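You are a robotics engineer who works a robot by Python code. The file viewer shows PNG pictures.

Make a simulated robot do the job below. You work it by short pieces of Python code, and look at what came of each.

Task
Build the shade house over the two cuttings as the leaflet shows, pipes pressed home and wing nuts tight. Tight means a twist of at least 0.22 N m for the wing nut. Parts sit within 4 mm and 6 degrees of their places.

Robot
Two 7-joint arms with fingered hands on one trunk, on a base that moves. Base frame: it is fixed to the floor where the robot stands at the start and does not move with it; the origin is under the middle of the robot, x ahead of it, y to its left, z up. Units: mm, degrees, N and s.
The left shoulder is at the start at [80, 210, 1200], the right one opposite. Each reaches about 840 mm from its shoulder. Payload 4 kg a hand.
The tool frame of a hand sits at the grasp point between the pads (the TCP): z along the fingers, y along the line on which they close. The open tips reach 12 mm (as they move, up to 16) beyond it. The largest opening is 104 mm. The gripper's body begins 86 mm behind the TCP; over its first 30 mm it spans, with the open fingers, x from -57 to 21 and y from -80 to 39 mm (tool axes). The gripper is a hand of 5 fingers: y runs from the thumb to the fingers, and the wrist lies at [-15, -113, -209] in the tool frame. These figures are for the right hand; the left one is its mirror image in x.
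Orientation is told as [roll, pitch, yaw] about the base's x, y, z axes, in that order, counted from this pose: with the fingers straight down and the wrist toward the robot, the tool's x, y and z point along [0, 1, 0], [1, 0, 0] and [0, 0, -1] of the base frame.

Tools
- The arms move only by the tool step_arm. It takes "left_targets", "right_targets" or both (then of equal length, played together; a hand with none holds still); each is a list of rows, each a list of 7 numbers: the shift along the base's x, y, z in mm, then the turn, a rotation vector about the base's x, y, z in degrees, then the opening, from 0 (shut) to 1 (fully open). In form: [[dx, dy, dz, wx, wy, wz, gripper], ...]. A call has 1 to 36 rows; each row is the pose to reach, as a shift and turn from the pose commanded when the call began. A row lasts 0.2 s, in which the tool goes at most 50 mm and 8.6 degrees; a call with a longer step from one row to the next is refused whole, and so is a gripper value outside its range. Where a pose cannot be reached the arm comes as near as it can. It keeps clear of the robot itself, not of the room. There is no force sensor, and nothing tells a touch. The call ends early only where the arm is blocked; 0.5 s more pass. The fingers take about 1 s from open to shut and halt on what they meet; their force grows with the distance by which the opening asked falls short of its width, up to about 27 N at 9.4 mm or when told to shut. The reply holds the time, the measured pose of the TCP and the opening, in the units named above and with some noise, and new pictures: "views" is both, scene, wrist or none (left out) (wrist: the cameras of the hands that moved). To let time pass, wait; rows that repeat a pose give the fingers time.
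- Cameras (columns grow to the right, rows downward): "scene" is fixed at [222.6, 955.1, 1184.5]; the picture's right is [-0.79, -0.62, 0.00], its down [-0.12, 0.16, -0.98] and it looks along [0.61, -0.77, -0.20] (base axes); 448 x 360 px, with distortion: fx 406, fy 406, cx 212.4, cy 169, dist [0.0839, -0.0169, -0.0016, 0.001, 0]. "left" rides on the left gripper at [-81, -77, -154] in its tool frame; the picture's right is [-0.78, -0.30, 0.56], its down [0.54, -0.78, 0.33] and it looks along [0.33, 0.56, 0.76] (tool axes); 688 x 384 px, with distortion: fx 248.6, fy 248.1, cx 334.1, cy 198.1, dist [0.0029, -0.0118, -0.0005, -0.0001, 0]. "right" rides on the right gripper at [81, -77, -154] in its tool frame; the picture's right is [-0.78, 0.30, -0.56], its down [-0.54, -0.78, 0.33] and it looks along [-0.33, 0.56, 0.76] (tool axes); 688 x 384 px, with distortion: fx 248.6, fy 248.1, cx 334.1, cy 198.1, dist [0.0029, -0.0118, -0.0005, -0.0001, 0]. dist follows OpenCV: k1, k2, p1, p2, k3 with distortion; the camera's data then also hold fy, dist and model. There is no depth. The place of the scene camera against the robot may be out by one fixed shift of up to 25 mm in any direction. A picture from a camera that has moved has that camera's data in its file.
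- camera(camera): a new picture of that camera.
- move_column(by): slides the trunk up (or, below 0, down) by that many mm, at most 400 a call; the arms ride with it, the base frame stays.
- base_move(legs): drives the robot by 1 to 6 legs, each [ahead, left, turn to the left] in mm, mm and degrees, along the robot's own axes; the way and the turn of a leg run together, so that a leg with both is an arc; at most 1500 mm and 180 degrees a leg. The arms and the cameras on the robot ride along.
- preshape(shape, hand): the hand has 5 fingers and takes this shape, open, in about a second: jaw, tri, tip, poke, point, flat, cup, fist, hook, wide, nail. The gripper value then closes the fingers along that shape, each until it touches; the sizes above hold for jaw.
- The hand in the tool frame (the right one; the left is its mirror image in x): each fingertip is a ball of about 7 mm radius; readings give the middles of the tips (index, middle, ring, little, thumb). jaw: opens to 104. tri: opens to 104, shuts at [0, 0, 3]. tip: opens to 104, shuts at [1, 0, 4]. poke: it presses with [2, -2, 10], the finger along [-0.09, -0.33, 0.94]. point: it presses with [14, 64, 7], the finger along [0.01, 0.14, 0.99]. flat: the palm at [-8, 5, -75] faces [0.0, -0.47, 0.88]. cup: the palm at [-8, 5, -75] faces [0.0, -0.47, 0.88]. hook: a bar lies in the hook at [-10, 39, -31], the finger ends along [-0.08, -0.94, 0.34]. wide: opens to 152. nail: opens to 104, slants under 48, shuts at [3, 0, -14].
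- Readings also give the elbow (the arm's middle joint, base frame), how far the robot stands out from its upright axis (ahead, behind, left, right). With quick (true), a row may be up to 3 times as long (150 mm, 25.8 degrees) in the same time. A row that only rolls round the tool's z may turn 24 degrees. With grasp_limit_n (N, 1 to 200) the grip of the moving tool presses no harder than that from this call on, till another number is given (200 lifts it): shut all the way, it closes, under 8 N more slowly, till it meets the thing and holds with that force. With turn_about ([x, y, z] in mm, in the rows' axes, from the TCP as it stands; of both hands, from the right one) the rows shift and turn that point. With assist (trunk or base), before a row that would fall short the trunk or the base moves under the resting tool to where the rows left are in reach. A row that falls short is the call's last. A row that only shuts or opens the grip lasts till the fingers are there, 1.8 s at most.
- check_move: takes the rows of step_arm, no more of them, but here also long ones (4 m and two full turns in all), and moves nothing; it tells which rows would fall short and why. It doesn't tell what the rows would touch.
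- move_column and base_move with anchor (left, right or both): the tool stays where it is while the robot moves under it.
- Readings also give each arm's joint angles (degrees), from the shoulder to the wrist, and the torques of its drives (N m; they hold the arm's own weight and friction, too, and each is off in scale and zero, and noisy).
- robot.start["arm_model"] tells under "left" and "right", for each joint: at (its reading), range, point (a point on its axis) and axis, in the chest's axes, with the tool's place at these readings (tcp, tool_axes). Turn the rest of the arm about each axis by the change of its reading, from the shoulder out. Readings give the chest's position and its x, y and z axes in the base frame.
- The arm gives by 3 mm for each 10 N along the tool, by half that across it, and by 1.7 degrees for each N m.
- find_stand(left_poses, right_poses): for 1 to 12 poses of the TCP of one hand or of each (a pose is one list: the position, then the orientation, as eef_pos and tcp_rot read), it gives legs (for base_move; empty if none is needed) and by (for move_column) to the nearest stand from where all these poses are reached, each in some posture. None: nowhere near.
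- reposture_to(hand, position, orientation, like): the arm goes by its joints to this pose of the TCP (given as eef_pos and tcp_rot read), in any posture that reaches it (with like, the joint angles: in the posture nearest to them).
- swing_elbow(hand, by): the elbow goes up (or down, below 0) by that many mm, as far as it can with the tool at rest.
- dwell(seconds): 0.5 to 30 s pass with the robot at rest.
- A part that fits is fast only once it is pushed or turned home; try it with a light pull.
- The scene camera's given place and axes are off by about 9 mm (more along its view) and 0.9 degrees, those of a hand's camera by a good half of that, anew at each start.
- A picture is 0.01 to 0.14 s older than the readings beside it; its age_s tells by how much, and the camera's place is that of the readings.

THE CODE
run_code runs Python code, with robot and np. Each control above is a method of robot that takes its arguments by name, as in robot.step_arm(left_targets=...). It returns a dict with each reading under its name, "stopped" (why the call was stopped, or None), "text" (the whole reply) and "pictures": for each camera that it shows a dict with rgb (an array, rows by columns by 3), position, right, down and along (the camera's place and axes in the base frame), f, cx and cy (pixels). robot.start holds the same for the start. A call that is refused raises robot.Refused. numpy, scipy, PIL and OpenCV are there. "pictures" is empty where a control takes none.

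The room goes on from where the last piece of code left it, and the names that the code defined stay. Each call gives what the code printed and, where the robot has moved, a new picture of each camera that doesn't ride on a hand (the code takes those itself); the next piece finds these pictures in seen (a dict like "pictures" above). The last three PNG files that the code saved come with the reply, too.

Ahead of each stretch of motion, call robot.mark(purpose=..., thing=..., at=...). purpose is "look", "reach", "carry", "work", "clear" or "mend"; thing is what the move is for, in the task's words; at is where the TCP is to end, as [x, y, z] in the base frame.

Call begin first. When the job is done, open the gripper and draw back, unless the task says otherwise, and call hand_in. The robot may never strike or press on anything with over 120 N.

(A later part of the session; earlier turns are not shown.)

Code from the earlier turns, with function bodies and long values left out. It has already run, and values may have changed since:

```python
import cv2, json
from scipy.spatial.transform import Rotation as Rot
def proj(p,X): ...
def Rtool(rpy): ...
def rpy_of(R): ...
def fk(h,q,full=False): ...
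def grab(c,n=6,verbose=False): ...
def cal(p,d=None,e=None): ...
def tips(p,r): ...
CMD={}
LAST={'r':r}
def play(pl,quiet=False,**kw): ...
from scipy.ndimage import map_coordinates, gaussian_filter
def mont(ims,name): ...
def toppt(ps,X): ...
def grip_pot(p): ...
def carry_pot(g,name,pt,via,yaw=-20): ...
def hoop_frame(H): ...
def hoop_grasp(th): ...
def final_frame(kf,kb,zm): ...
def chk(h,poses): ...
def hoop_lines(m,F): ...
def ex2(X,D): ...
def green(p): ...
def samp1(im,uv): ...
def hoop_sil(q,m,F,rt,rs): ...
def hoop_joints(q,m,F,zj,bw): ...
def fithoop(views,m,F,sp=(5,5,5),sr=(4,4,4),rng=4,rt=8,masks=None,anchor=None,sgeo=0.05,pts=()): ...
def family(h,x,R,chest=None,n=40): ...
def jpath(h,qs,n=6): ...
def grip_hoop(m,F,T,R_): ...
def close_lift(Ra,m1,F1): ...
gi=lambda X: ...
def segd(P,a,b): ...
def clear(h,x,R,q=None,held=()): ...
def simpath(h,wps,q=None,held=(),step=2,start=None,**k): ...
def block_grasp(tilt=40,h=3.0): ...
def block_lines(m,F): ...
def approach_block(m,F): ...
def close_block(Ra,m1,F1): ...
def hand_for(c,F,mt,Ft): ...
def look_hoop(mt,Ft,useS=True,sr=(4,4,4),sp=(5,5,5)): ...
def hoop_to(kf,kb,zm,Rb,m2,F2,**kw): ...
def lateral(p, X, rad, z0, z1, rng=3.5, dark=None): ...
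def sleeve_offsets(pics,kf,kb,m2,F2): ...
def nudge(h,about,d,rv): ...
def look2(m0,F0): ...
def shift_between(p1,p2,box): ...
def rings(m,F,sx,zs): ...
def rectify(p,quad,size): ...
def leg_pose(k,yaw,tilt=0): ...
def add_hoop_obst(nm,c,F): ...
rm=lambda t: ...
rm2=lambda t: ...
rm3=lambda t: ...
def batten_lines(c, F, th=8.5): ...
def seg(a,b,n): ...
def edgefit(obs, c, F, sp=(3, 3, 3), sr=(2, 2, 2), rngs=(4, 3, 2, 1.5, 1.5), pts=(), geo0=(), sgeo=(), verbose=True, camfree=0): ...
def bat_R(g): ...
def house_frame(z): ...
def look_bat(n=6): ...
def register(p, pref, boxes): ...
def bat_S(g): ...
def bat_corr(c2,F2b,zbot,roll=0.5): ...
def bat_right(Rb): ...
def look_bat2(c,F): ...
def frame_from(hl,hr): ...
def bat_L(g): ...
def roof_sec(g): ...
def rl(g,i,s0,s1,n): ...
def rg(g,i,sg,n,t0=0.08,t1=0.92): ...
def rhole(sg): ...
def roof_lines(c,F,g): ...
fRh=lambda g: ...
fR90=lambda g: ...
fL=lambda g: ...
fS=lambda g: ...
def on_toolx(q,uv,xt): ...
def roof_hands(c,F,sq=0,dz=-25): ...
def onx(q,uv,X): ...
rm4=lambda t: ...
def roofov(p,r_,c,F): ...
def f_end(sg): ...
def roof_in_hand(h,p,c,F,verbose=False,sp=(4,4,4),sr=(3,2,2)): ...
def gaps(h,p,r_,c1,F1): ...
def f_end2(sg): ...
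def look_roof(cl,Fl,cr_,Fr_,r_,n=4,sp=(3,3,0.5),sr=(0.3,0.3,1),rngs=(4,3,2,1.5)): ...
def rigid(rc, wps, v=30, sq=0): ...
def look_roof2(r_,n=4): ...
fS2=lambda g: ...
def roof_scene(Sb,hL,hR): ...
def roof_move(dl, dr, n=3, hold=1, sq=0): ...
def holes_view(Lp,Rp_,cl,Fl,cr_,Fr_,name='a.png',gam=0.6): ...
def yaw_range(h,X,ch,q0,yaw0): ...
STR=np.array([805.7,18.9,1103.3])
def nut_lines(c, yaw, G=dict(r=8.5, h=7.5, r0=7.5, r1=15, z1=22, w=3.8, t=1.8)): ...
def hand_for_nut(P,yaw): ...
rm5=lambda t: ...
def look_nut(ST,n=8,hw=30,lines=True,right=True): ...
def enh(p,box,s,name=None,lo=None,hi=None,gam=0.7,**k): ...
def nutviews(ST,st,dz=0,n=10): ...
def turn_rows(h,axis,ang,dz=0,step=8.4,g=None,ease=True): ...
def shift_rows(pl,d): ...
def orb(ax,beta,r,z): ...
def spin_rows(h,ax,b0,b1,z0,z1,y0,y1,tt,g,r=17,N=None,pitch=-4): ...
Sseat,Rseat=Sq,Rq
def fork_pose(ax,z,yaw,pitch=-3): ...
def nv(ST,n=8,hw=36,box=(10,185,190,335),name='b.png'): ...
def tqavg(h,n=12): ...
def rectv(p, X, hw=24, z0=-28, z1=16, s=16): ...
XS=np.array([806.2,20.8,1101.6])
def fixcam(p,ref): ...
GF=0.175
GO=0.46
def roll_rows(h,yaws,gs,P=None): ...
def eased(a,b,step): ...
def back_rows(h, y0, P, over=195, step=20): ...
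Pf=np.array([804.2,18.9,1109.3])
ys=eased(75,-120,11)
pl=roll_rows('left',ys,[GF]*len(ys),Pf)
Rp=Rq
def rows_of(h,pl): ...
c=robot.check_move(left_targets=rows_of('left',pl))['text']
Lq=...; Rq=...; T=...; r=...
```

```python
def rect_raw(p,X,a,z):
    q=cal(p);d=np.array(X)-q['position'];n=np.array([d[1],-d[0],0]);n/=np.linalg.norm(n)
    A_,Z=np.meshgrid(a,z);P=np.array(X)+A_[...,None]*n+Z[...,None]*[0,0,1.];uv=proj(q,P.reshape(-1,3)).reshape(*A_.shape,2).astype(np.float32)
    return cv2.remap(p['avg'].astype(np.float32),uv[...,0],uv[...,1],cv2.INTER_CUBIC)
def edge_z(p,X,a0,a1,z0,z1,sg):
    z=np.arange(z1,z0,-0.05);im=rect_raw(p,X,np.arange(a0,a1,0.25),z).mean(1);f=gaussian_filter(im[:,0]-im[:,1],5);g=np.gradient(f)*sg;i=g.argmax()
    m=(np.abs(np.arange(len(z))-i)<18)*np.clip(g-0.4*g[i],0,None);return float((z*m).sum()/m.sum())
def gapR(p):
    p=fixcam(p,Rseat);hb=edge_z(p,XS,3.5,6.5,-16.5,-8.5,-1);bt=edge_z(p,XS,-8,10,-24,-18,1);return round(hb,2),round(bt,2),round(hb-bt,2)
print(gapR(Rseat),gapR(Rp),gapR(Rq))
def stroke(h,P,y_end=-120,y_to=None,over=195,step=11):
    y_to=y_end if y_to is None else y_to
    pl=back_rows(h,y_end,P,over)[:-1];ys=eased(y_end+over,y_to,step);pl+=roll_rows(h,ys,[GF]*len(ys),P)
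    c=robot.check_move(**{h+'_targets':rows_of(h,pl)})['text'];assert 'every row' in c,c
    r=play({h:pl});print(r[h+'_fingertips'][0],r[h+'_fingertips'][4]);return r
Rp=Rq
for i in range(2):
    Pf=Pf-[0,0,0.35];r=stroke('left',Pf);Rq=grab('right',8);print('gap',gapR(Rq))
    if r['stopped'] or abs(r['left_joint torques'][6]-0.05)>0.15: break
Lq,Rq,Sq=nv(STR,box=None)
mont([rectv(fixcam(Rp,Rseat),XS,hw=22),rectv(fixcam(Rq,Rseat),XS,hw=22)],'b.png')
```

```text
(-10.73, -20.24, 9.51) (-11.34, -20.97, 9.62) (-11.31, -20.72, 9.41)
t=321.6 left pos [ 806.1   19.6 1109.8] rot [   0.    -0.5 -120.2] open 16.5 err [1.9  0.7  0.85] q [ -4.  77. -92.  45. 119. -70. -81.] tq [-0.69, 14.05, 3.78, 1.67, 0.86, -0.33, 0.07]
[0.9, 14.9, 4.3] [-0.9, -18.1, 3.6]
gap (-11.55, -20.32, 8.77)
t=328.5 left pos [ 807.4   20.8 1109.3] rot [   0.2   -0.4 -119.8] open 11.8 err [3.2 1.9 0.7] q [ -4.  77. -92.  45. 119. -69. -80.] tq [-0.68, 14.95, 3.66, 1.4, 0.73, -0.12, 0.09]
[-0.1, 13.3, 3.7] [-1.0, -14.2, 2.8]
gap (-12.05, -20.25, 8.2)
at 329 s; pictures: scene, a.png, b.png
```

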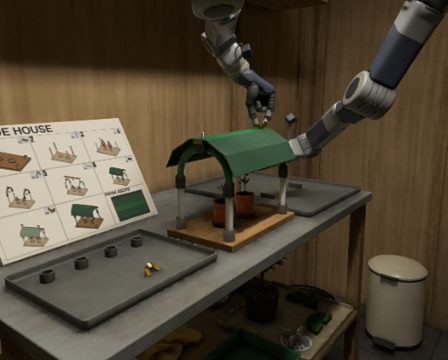

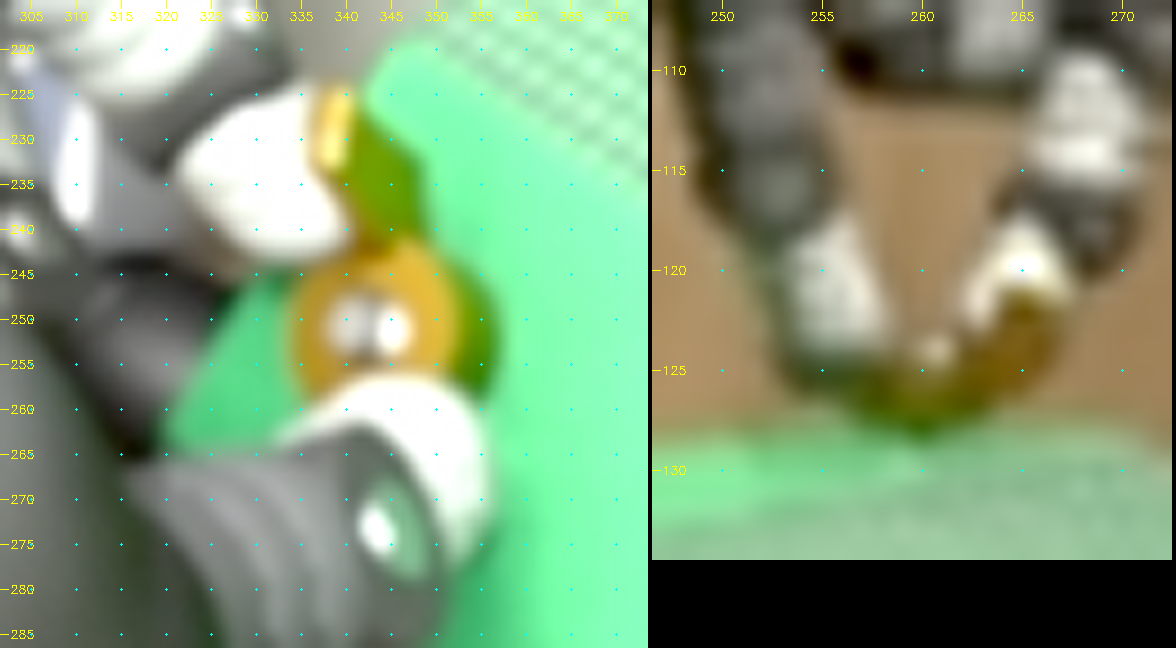

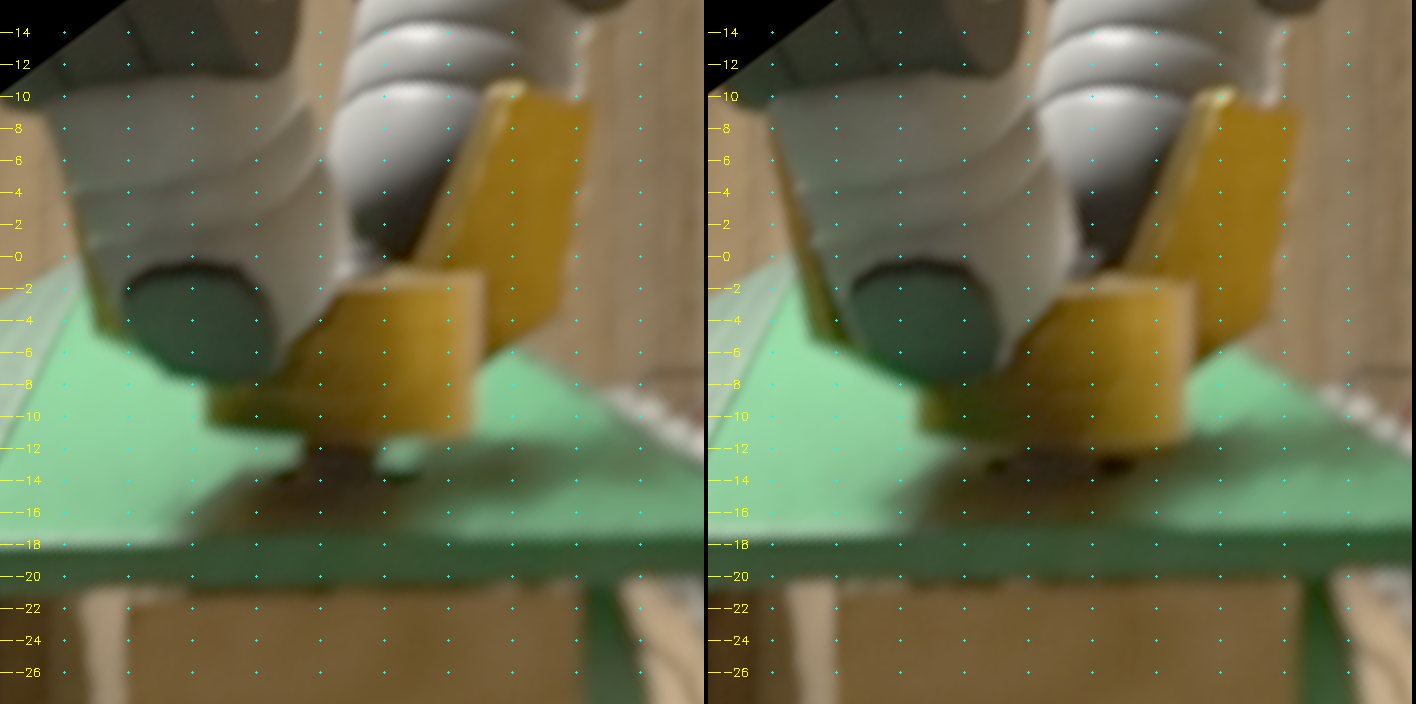

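```python
Rp=Rq;Pf=Pf+[-0.4,0,0]
for i in range(2):
    Pf=Pf-[0,0,0.45];r=stroke('left',Pf);Rq=grab('right',8);g=gapR(Rq);print('gap',g)
    if r['stopped'] or abs(r['left_joint torques'][6]-0.06)>0.13 or g[2]<7.3: break
Lq,Rq,Sq=nv(STR,box=None)
mont([rectv(fixcam(Rp,Rseat),XS,hw=22),rectv(fixcam(Rq,Rseat),XS,hw=22)],'b.png')
```

```text
t=335.5 left pos [ 805.6   20.5 1108.1] rot [   0.1   -0.5 -120. ] open 18.3 err [ 1.8   1.6  -0.05] q [ -4.  77. -92.  45. 119. -70. -80.] tq [-0.46, 14.45, 4.08, 1.28, 0.94, -0.26, 0.05]
[-0.7, 16.4, 3.3] [-0.4, -16.9, 3.0]
gap (-12.67, -20.16, 7.49)
t=342.5 left pos [ 805.1   20.5 1107.7] rot [   0.2   -0.3 -120. ] open 17.9 err [1.3 1.6 0. ] q [ -4.  77. -92.  46. 119. -69. -80.] tq [-0.69, 14.02, 4.03, 1.63, 0.94, -0.26, 0.09]
[-0.7, 16.4, 3.3] [-0.1, -15.6, 2.8]
gap (-12.86, -19.84, 6.98)
at 343 s; pictures: scene, a.png, b.png
```

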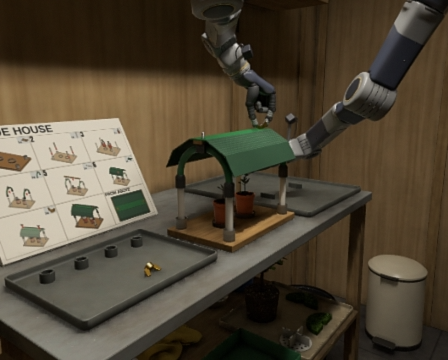

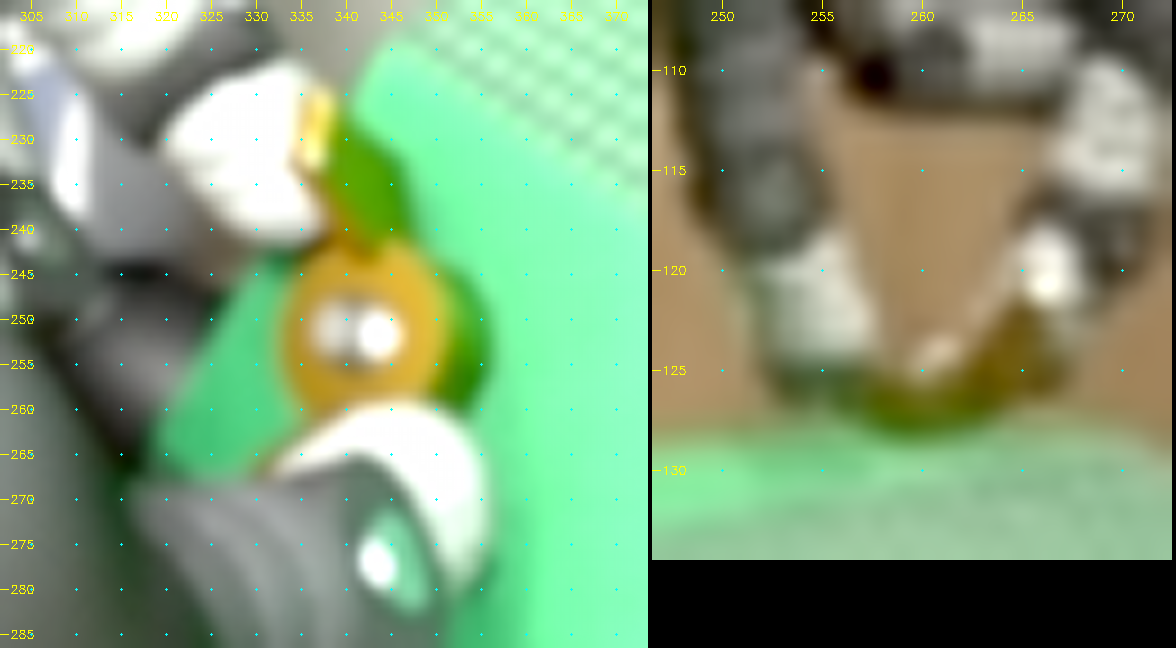

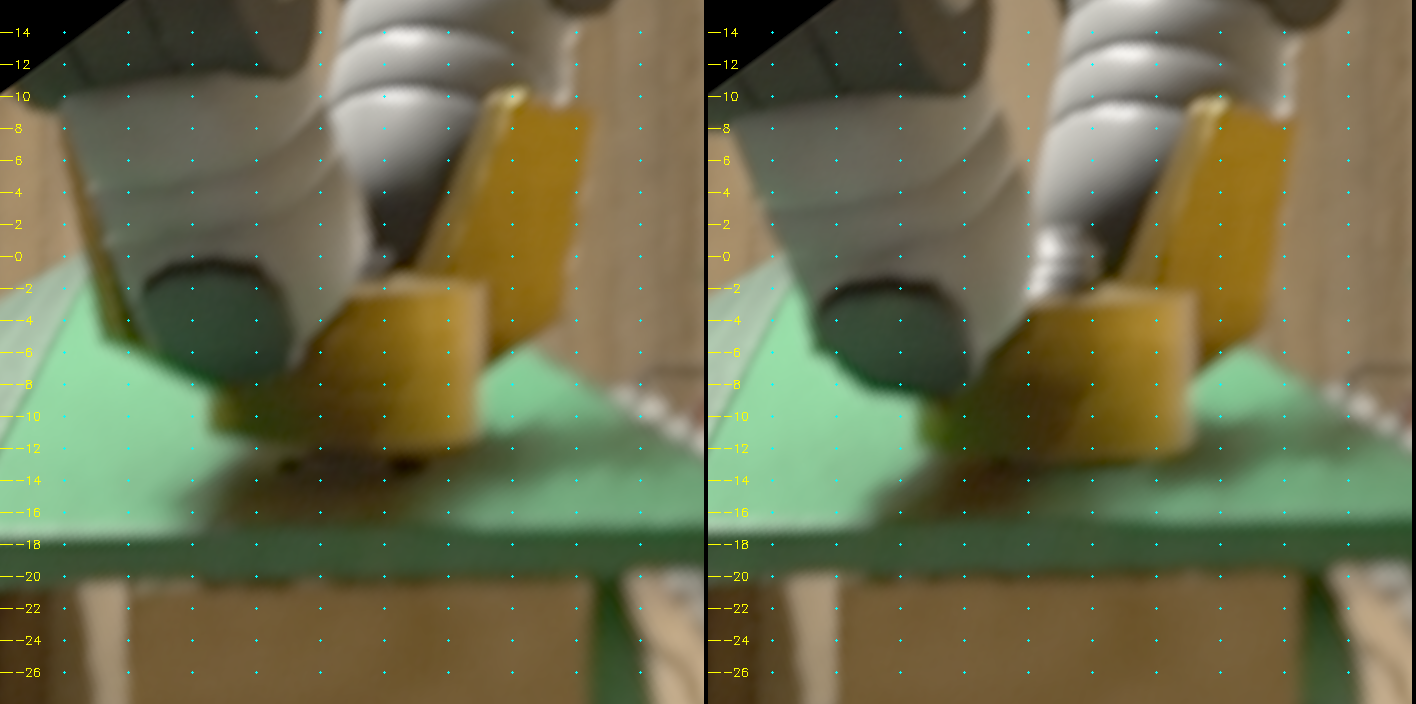

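```python
def rep(h,r):
    f=r[h+'_fingertips'];print(round(r[h+'_tcp_rot'][2],1),'tq7',r[h+'_joint torques'][6],'tq5,6',r[h+'_joint torques'][4:6],'idx',f[0],'th',f[4],'open',r[h+'_opening'],'err',(np.array(r[h+'_eef_pos'])-CMD[h][0]).round(1))
    return f[0][0]-f[4][0],r[h+'_joint torques'][6]
def drive_to(h,y1,P,step=9,g=None):
    y0=rpy_of(CMD[h][1])[2];N=max(1,int(np.ceil(abs(y1-y0)/step)));ys=np.linspace(y0,y1,N+1)[1:]
    return play({h:roll_rows(h,ys,[GF if g is None else g]*N,P)},quiet=True)
Rp=Rq;Pf=Pf-[0,0,0.6]
pl=back_rows('left',-120,Pf)[:-1];ys=eased(75,35,11);pl+=roll_rows('left',ys,[GF]*len(ys),Pf)
r=play({'left':pl},quiet=True);d,t7=rep('left',r);y=35
while y>-115 and abs(t7-0.04)<0.14 and abs(d)<3.5 and not r['stopped']:
    y-=26;r=drive_to('left',y,Pf);d,t7=rep('left',r)
Lq,Rq,Sq=nv(STR,box=None);print(gapR(Rq))
mont([rectv(fixcam(Rp,Rseat),XS,hw=22),rectv(fixcam(Rq,Rseat),XS,hw=22)],'b.png')
```

```text
35.0 tq7 -0.03 tq5,6 [-0.47, -0.62] idx [-1.4, 12.9, 3.1] th [-2.2, -13.9, 2.3] open 18.3 err [1.2 2.  0.2]
9.1 tq7 0.07 tq5,6 [-0.65, -0.47] idx [0.2, 13.4, 3.2] th [-0.6, -13.8, 3.1] open 17.2 err [0.8 1.9 0.3]
-17.0 tq7 0.03 tq5,6 [-0.59, -0.06] idx [0.0, 14.8, 4.0] th [-1.8, -15.9, 3.6] open 17.8 err [0.9 2.  0.2]
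-42.8 tq7 0.01 tq5,6 [-0.4, 0.51] idx [0.4, 15.9, 4.2] th [-1.8, -15.9, 3.6] open 17.7 err [ 1.6  1.5 -0.2]
-68.8 tq7 0.14 tq5,6 [0.1, 0.85] idx [0.0, 17.3, 3.9] th [-0.7, -16.4, 3.1] open 17.0 err [1.4 0.8 0.8]
-95.0 tq7 0.09 tq5,6 [0.78, -0.06] idx [0.8, 16.6, 3.6] th [0.1, -17.1, 3.7] open 19.3 err [ 0.9  1.1 -0. ]
-121.0 tq7 0.09 tq5,6 [0.68, -0.13] idx [0.8, 16.6, 3.6] th [0.2, -17.5, 2.9] open 17.9 err [0.7 0.9 0.3]
(-12.95, -19.66, 6.71)
at 354 s; pictures: scene, a.png, b.png
```

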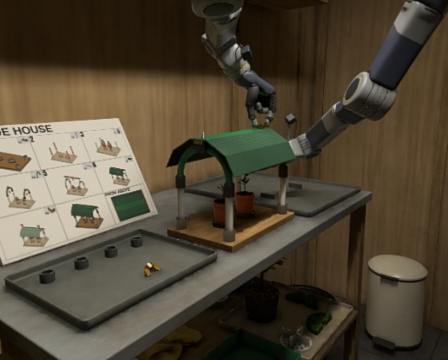

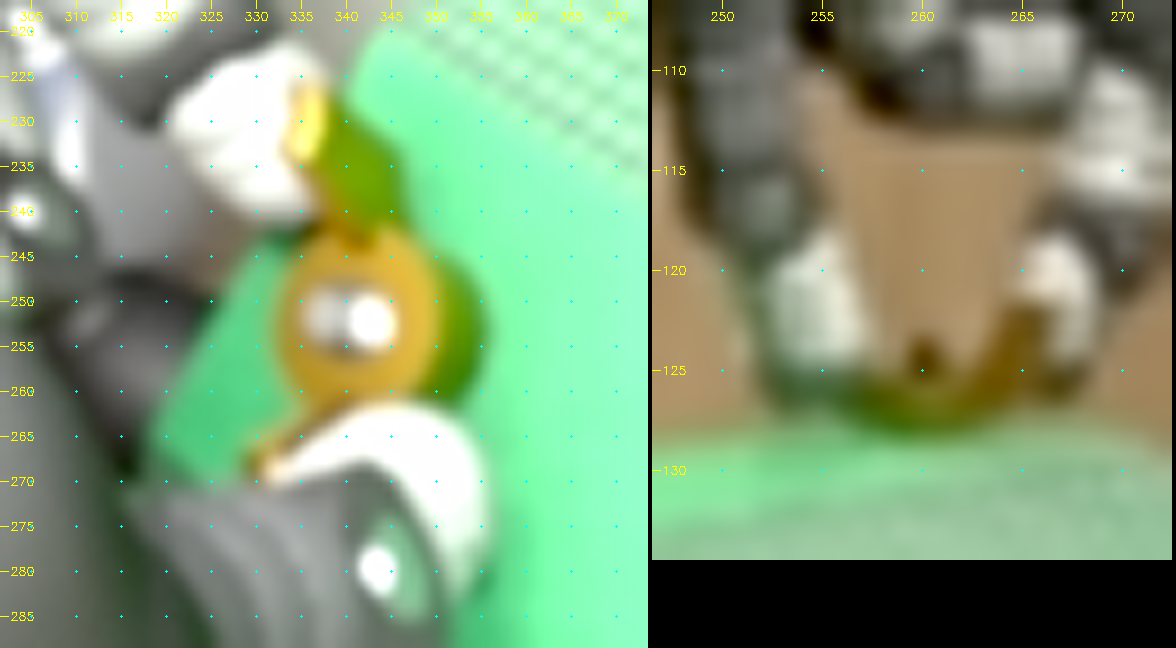

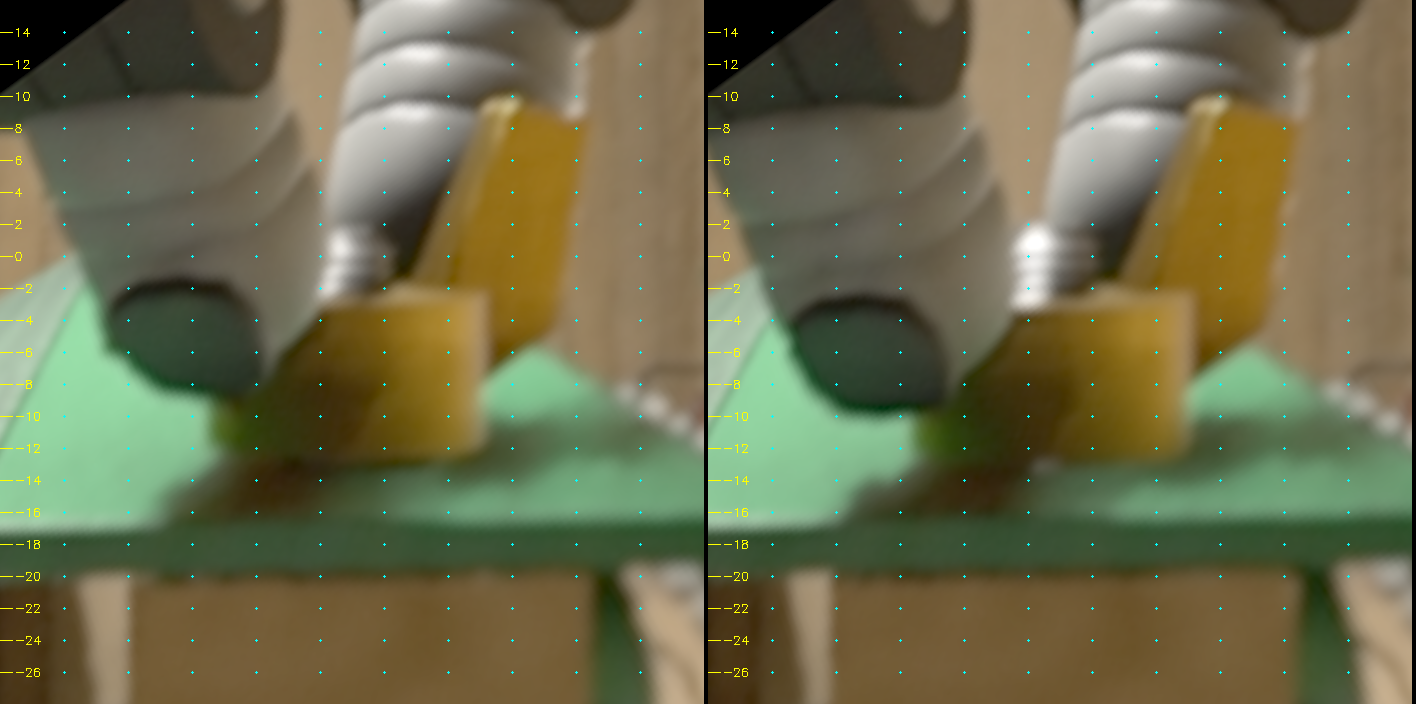

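```python
Rp=Rq;Pf=Pf-[0,0,0.2]
pl=back_rows('left',-121,Pf)[:-1];ys=eased(74,38,11);pl+=roll_rows('left',ys,[GF]*len(ys),Pf)
r=play({'left':pl},quiet=True);d,t7=rep('left',r);y=38
while y>-115 and abs(t7-0.05)<0.14 and abs(d)<3.5 and not r['stopped']:
    y-=26;r=drive_to('left',y,Pf);d,t7=rep('left',r)
Lq,Rq,Sq=nv(STR,box=None);print(gapR(Rq))
mont([rectv(fixcam(Rp,Rseat),XS,hw=22),rectv(fixcam(Rq,Rseat),XS,hw=22)],'b.png')
```

```text
38.1 tq7 -0.05 tq5,6 [-0.61, -0.66] idx [0.2, 17.2, 4.1] th [0.2, -17.1, 3.8] open 16.6 err [1.  0.7 0.8]
12.1 tq7 0.06 tq5,6 [-0.85, -0.54] idx [-0.3, 16.1, 4.6] th [1.3, -17.9, 3.3] open 21.2 err [0.9 1.8 0.2]
-13.8 tq7 0.05 tq5,6 [-0.64, -0.21] idx [-0.3, 16.1, 4.6] th [0.0, -17.1, 2.8] open 17.9 err [1.6 1.6 0. ]
-40.1 tq7 0.06 tq5,6 [-0.67, 0.17] idx [-0.3, 16.1, 4.6] th [0.0, -17.1, 2.8] open 18.8 err [2.8 1.9 0.7]
-65.9 tq7 -0.04 tq5,6 [-0.18, 0.74] idx [-0.3, 16.1, 4.6] th [0.0, -17.1, 2.8] open 18.7 err [ 1.1  2.4 -0.5]
-91.9 tq7 0.01 tq5,6 [0.48, 0.55] idx [-0.3, 16.1, 4.6] th [0.0, -17.4, 2.8] open 19.8 err [ 1.5  2.1 -0.4]
-118.1 tq7 0.12 tq5,6 [0.93, -0.06] idx [-0.3, 16.1, 4.6] th [0.9, -16.6, 2.9] open 18.1 err [2.7 0.4 0.2]
(-13.45, -19.9, 6.44)
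at 367 s; pictures: scene, a.png, b.png
```

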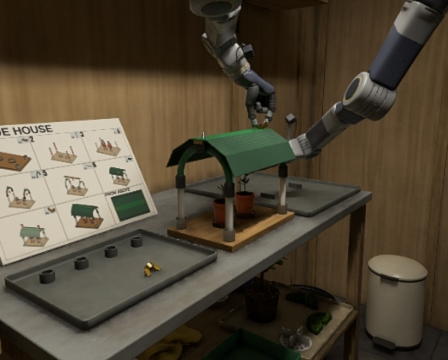

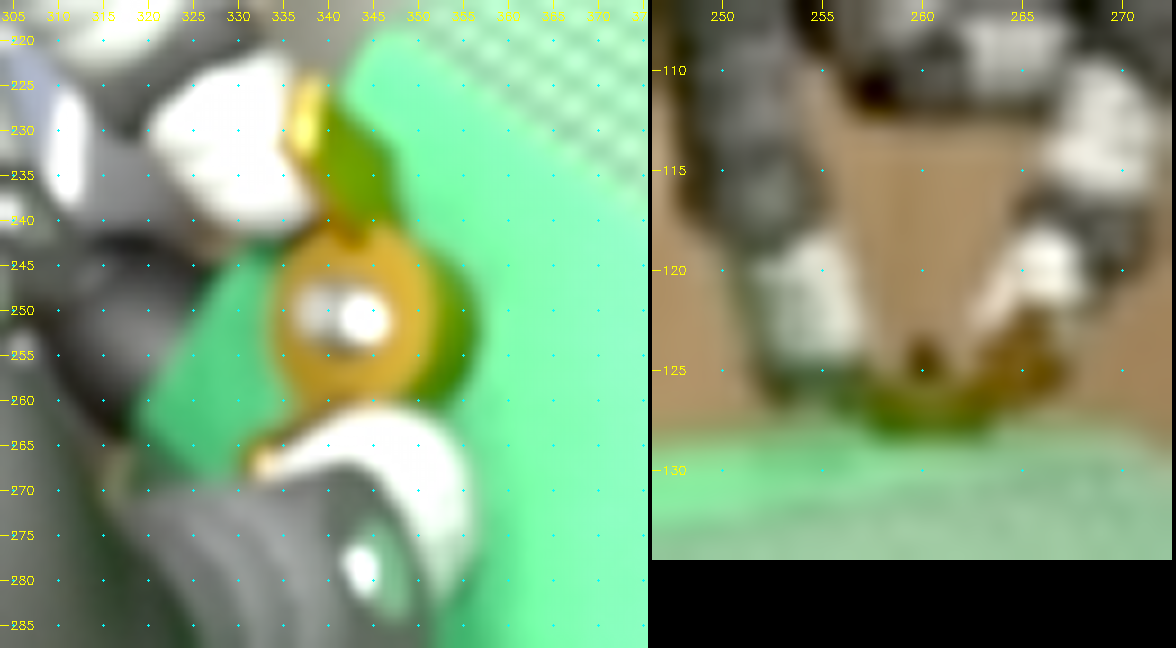

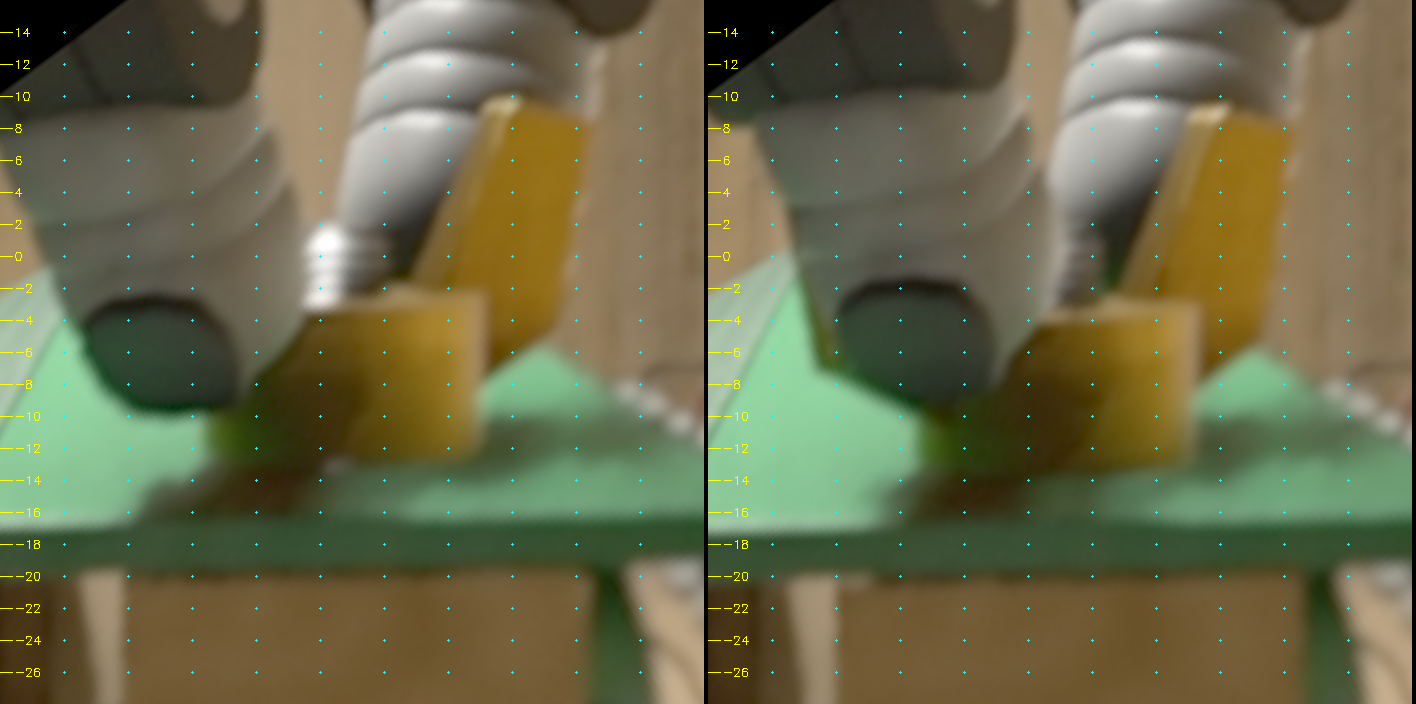

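```python
def feel_stroke(h,P,ystart,ymin=-115,piece=26,over=195):
    y0=rpy_of(CMD[h][1])[2];pl=back_rows(h,y0,P,over)[:-1];ys=eased(y0+over,ystart,11);pl+=roll_rows(h,ys,[GF]*len(ys),P)
    c=robot.check_move(**{h+'_targets':rows_of(h,pl)})['text'];assert 'every row' in c,c
    r=play({h:pl},quiet=True);d,t7=rep(h,r);y=ystart
    while y>ymin and abs(t7-0.05)<0.15 and abs(d)<3.5 and not r['stopped']:
        y-=piece;r=drive_to(h,y,P);d,t7=rep(h,r)
    return r
Rp=Rq;Pf=Pf-[0,0,0.2]
r=feel_stroke('left',Pf,38,over=193)
Lq,Rq,Sq=nv(STR,box=None);print(gapR(Rq))
mont([rectv(fixcam(Rp,Rseat),XS,hw=22),rectv(fixcam(Rq,Rseat),XS,hw=22)],'b.png')
```

```text
38.0 tq7 0.01 tq5,6 [-0.51, -0.53] idx [-0.7, 14.1, 3.9] th [-1.0, -14.5, 1.9] open 15.9 err [2.3 2.4 0.8]
11.9 tq7 0.01 tq5,6 [-0.64, -0.55] idx [0.1, 16.5, 3.8] th [-0.7, -18.0, 2.5] open 18.3 err [0.1 0.5 0.5]
-14.0 tq7 -0.01 tq5,6 [-0.82, -0.53] idx [0.0, 16.7, 4.1] th [-0.4, -17.5, 3.4] open 18.1 err [-0.2  0.8  0.4]
-39.7 tq7 -0.06 tq5,6 [-0.67, -0.02] idx [0.0, 16.7, 4.1] th [-0.4, -17.5, 3.4] open 20.4 err [2.6 1.8 0.6]
-65.9 tq7 0.0 tq5,6 [-0.25, 0.74] idx [-0.1, 16.3, 4.5] th [-0.4, -17.5, 3.4] open 19.5 err [3.1 1.3 0.8]
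-91.8 tq7 -0.04 tq5,6 [0.26, 0.19] idx [0.5, 16.7, 5.6] th [-1.7, -17.4, 3.6] open 15.5 err [1.8 1.8 1.4]
-117.6 tq7 0.01 tq5,6 [0.84, -1.12] idx [0.0, 17.2, 4.0] th [-0.6, -18.3, 3.7] open 19.0 err [ 3.1 -0.3  0.8]
(-13.88, -20.03, 6.15)
at 378 s; pictures: scene, a.png, b.png
```

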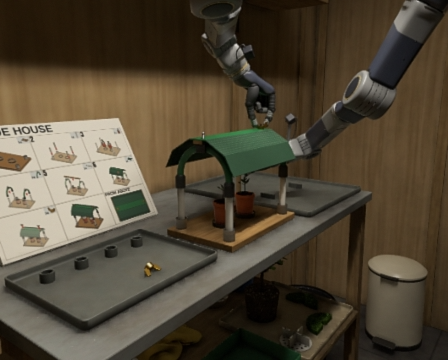

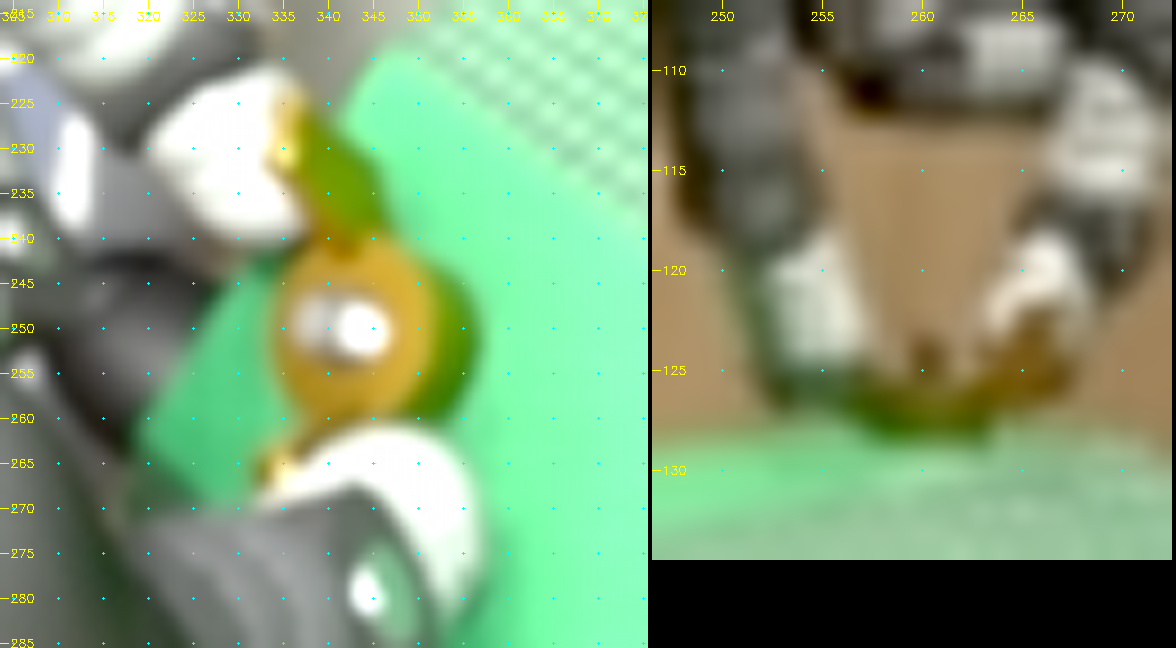

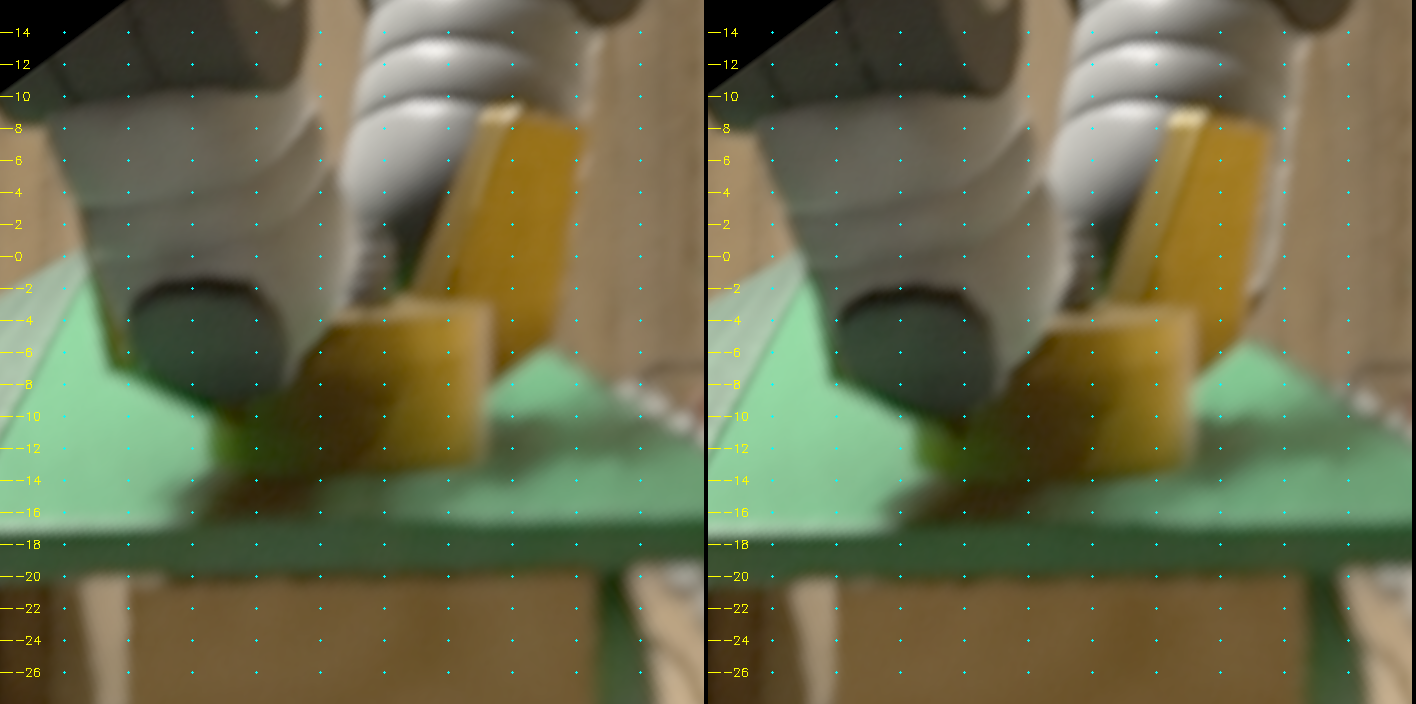

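```python
def still(h,n=4):
    R_=[robot.dwell(seconds=0.5) for i in range(n)];LAST['r']=R_[-1]
    f=np.mean([x[h+'_fingertips'] for x in R_],0);tq=np.mean([x[h+'_joint torques'] for x in R_],0)
    print('tq',tq.round(2),'idx',f[0].round(1),'th',f[4].round(1),'pos',np.mean([x[h+'_eef_pos'] for x in R_],0).round(1),'rot',np.mean([x[h+'_tcp_rot'] for x in R_],0).round(2),'open',np.mean([x[h+'_opening'] for x in R_]).round(1));return tq
x,R,P,A=fk('left',r['left_joint angles'],True);print('axes',A[4:].round(2).tolist(),'lever',np.cross(A,(x-P))[4:].round(0).tolist())
La,Ra=Lq,Rq
r=drive_to('left',-130,Pf,step=6);rep('left',r);tqa=still('left',2)
Lq,Rq,Sq=nv(STR,box=None);print(gapR(Rq))
mont([enh(La,(312,214,372,290),10,None),enh(Lq,(312,214,372,290),10,None)],'a.png')
mont([rectv(fixcam(Ra,Rseat),XS,hw=22),rectv(fixcam(Rq,Rseat),XS,hw=22)],'b.png')
```

```text
axes [[-0.62, 0.76, 0.19], [-0.54, -0.59, 0.59], [0.28, 0.54, 0.8]] lever [[-140.0, -142.0, 109.0], [181.0, -152.0, 13.0], [-37.0, 6.0, 9.0]]
-129.6 tq7 -0.07 tq5,6 [0.74, -1.44] idx [0.0, 17.2, 4.0] th [-0.6, -18.3, 3.7] open 17.9 err [ 2.2 -0.1  2.2]
tq [-0.38 14.08  2.59  1.84  0.7  -1.38 -0.02] idx [ 0.6 16.1  4.1] th [ -0.2 -18.4   3.4] pos [ 805.8   18.9 1108.7] rot [   0.25   -0.5  -129.6 ] open 19.0
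(-13.91, -20.03, 6.12)
at 380 s; pictures: scene, a.png, b.png
```

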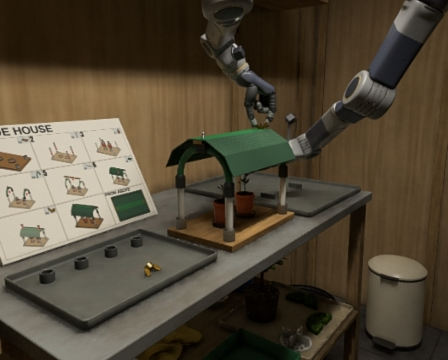

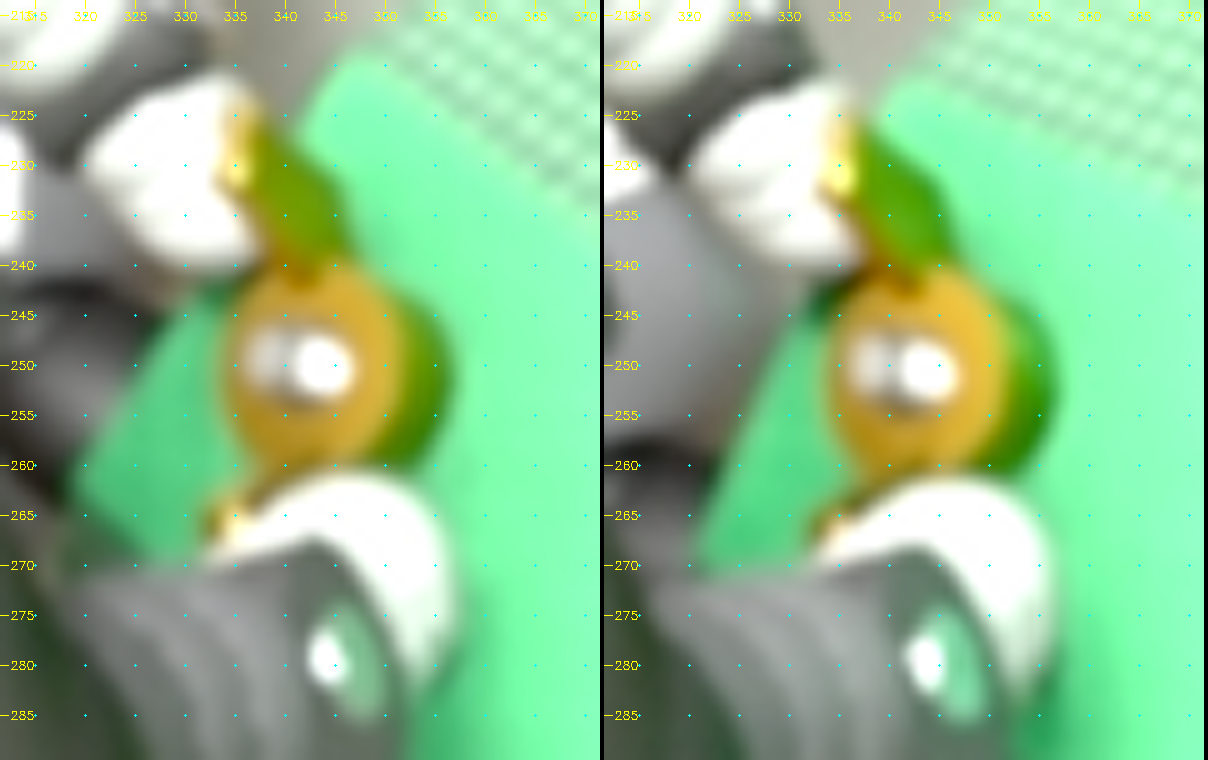

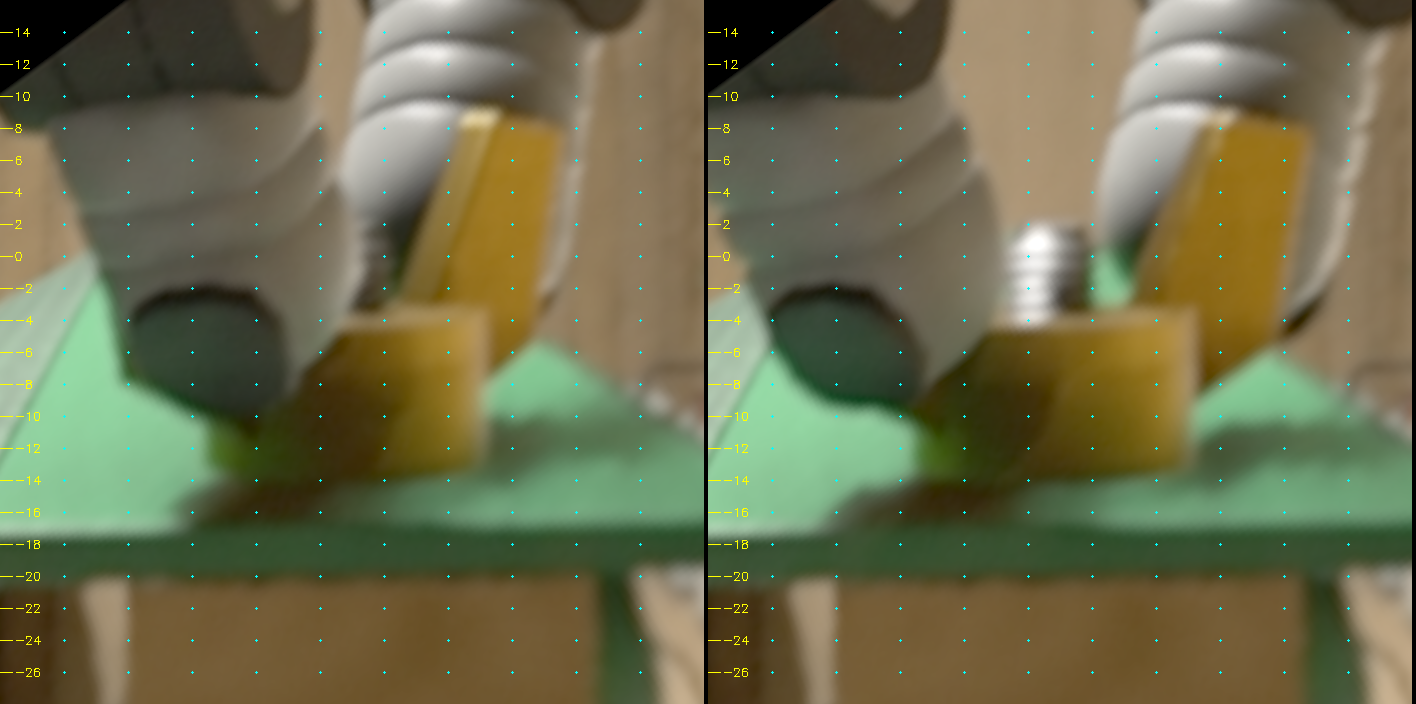

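```python
BASE={50:(-0.55,-0.58,-0.01),38:(-0.55,-0.6,0.0),12:(-0.7,-0.52,0.04),-14:(-0.62,-0.15,0.04),-40:(-0.55,0.3,0.04),-66:(-0.1,0.78,0.05),-92:(0.6,0.25,0.06),-120:(0.85,-0.18,0.08),-140:(0.8,-0.35,0.05)}
def twist(h,r,tq=None,base=None):
    tq=np.array(r[h+'_joint torques']) if tq is None else tq;y=r[h+'_tcp_rot'][2];base=base or BASE;ks=sorted(base);b=np.array([np.interp(y,ks,[base[k][i] for k in ks]) for i in range(3)])
    x,R,P,A=fk(h,r[h+'_joint angles'],True);Jf=np.cross(A,(x-P)/1000)[4:];M=np.c_[Jf,-A[4:,2]];w=np.array([1/0.15,1/0.15,1/0.04])
    M2=np.vstack([M*w[:,None],np.diag([1/8,1/8,1/4,1e-3])]);s=np.linalg.lstsq(M2,np.r_[(tq[4:]-b)*w,np.zeros(4)],rcond=None)[0];sd=np.sqrt(np.linalg.inv(M2.T@M2)[3,3])
    print('   twist %.2f +-%.2f'%(s[3],sd),'F',s[:3].round(1));return s[3]
twist('left',LAST['r'],tqa)
Pf=Pf+[0.4,0,0]
pl=back_rows('left',-130,Pf,over=198)[:-1];ys=eased(68,30,9);pl+=roll_rows('left',ys,[GF]*len(ys),Pf)
r=play({'left':pl},quiet=True);rep('left',r);T_=twist('left',r);Ls=[grab('left',5)];y=30
while T_<0.4 and y>-10 and not r['stopped']:
    y-=18;r=drive_to('left',y,Pf);rep('left',r);T_=twist('left',r);Ls.append(grab('left',5))
Rq=grab('right',8);print(gapR(Rq))
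mont([enh(p,(312,214,372,290),6,None) for p in [La]+Ls],'a.png')
mont([rectv(fixcam(Ra,Rseat),XS,hw=22),rectv(fixcam(Rq,Rseat),XS,hw=22)],'b.png')
```

```text
twist 0.28 +-0.05 F [-2.9  2.8  0. ]
30.6 tq7 -0.2 tq5,6 [-0.76, 0.16] idx [-1.1, 13.2, 3.2] th [-10.8, -10.6, 0.8] open 18.4 err [1.5 2.  0.6]
   twist 0.34 +-0.05 F [-0.  -2.4 -0.1]
12.7 tq7 -0.31 tq5,6 [-0.35, 0.64] idx [0.3, 16.2, 4.1] th [-12.1, -8.1, 1.5] open 17.6 err [2.9 2.8 0.6]
   twist 0.48 +-0.05 F [-3.3 -3.2 -0.5]
(-13.95, -20.2, 6.25)
at 385 s; pictures: scene, a.png, b.png
```

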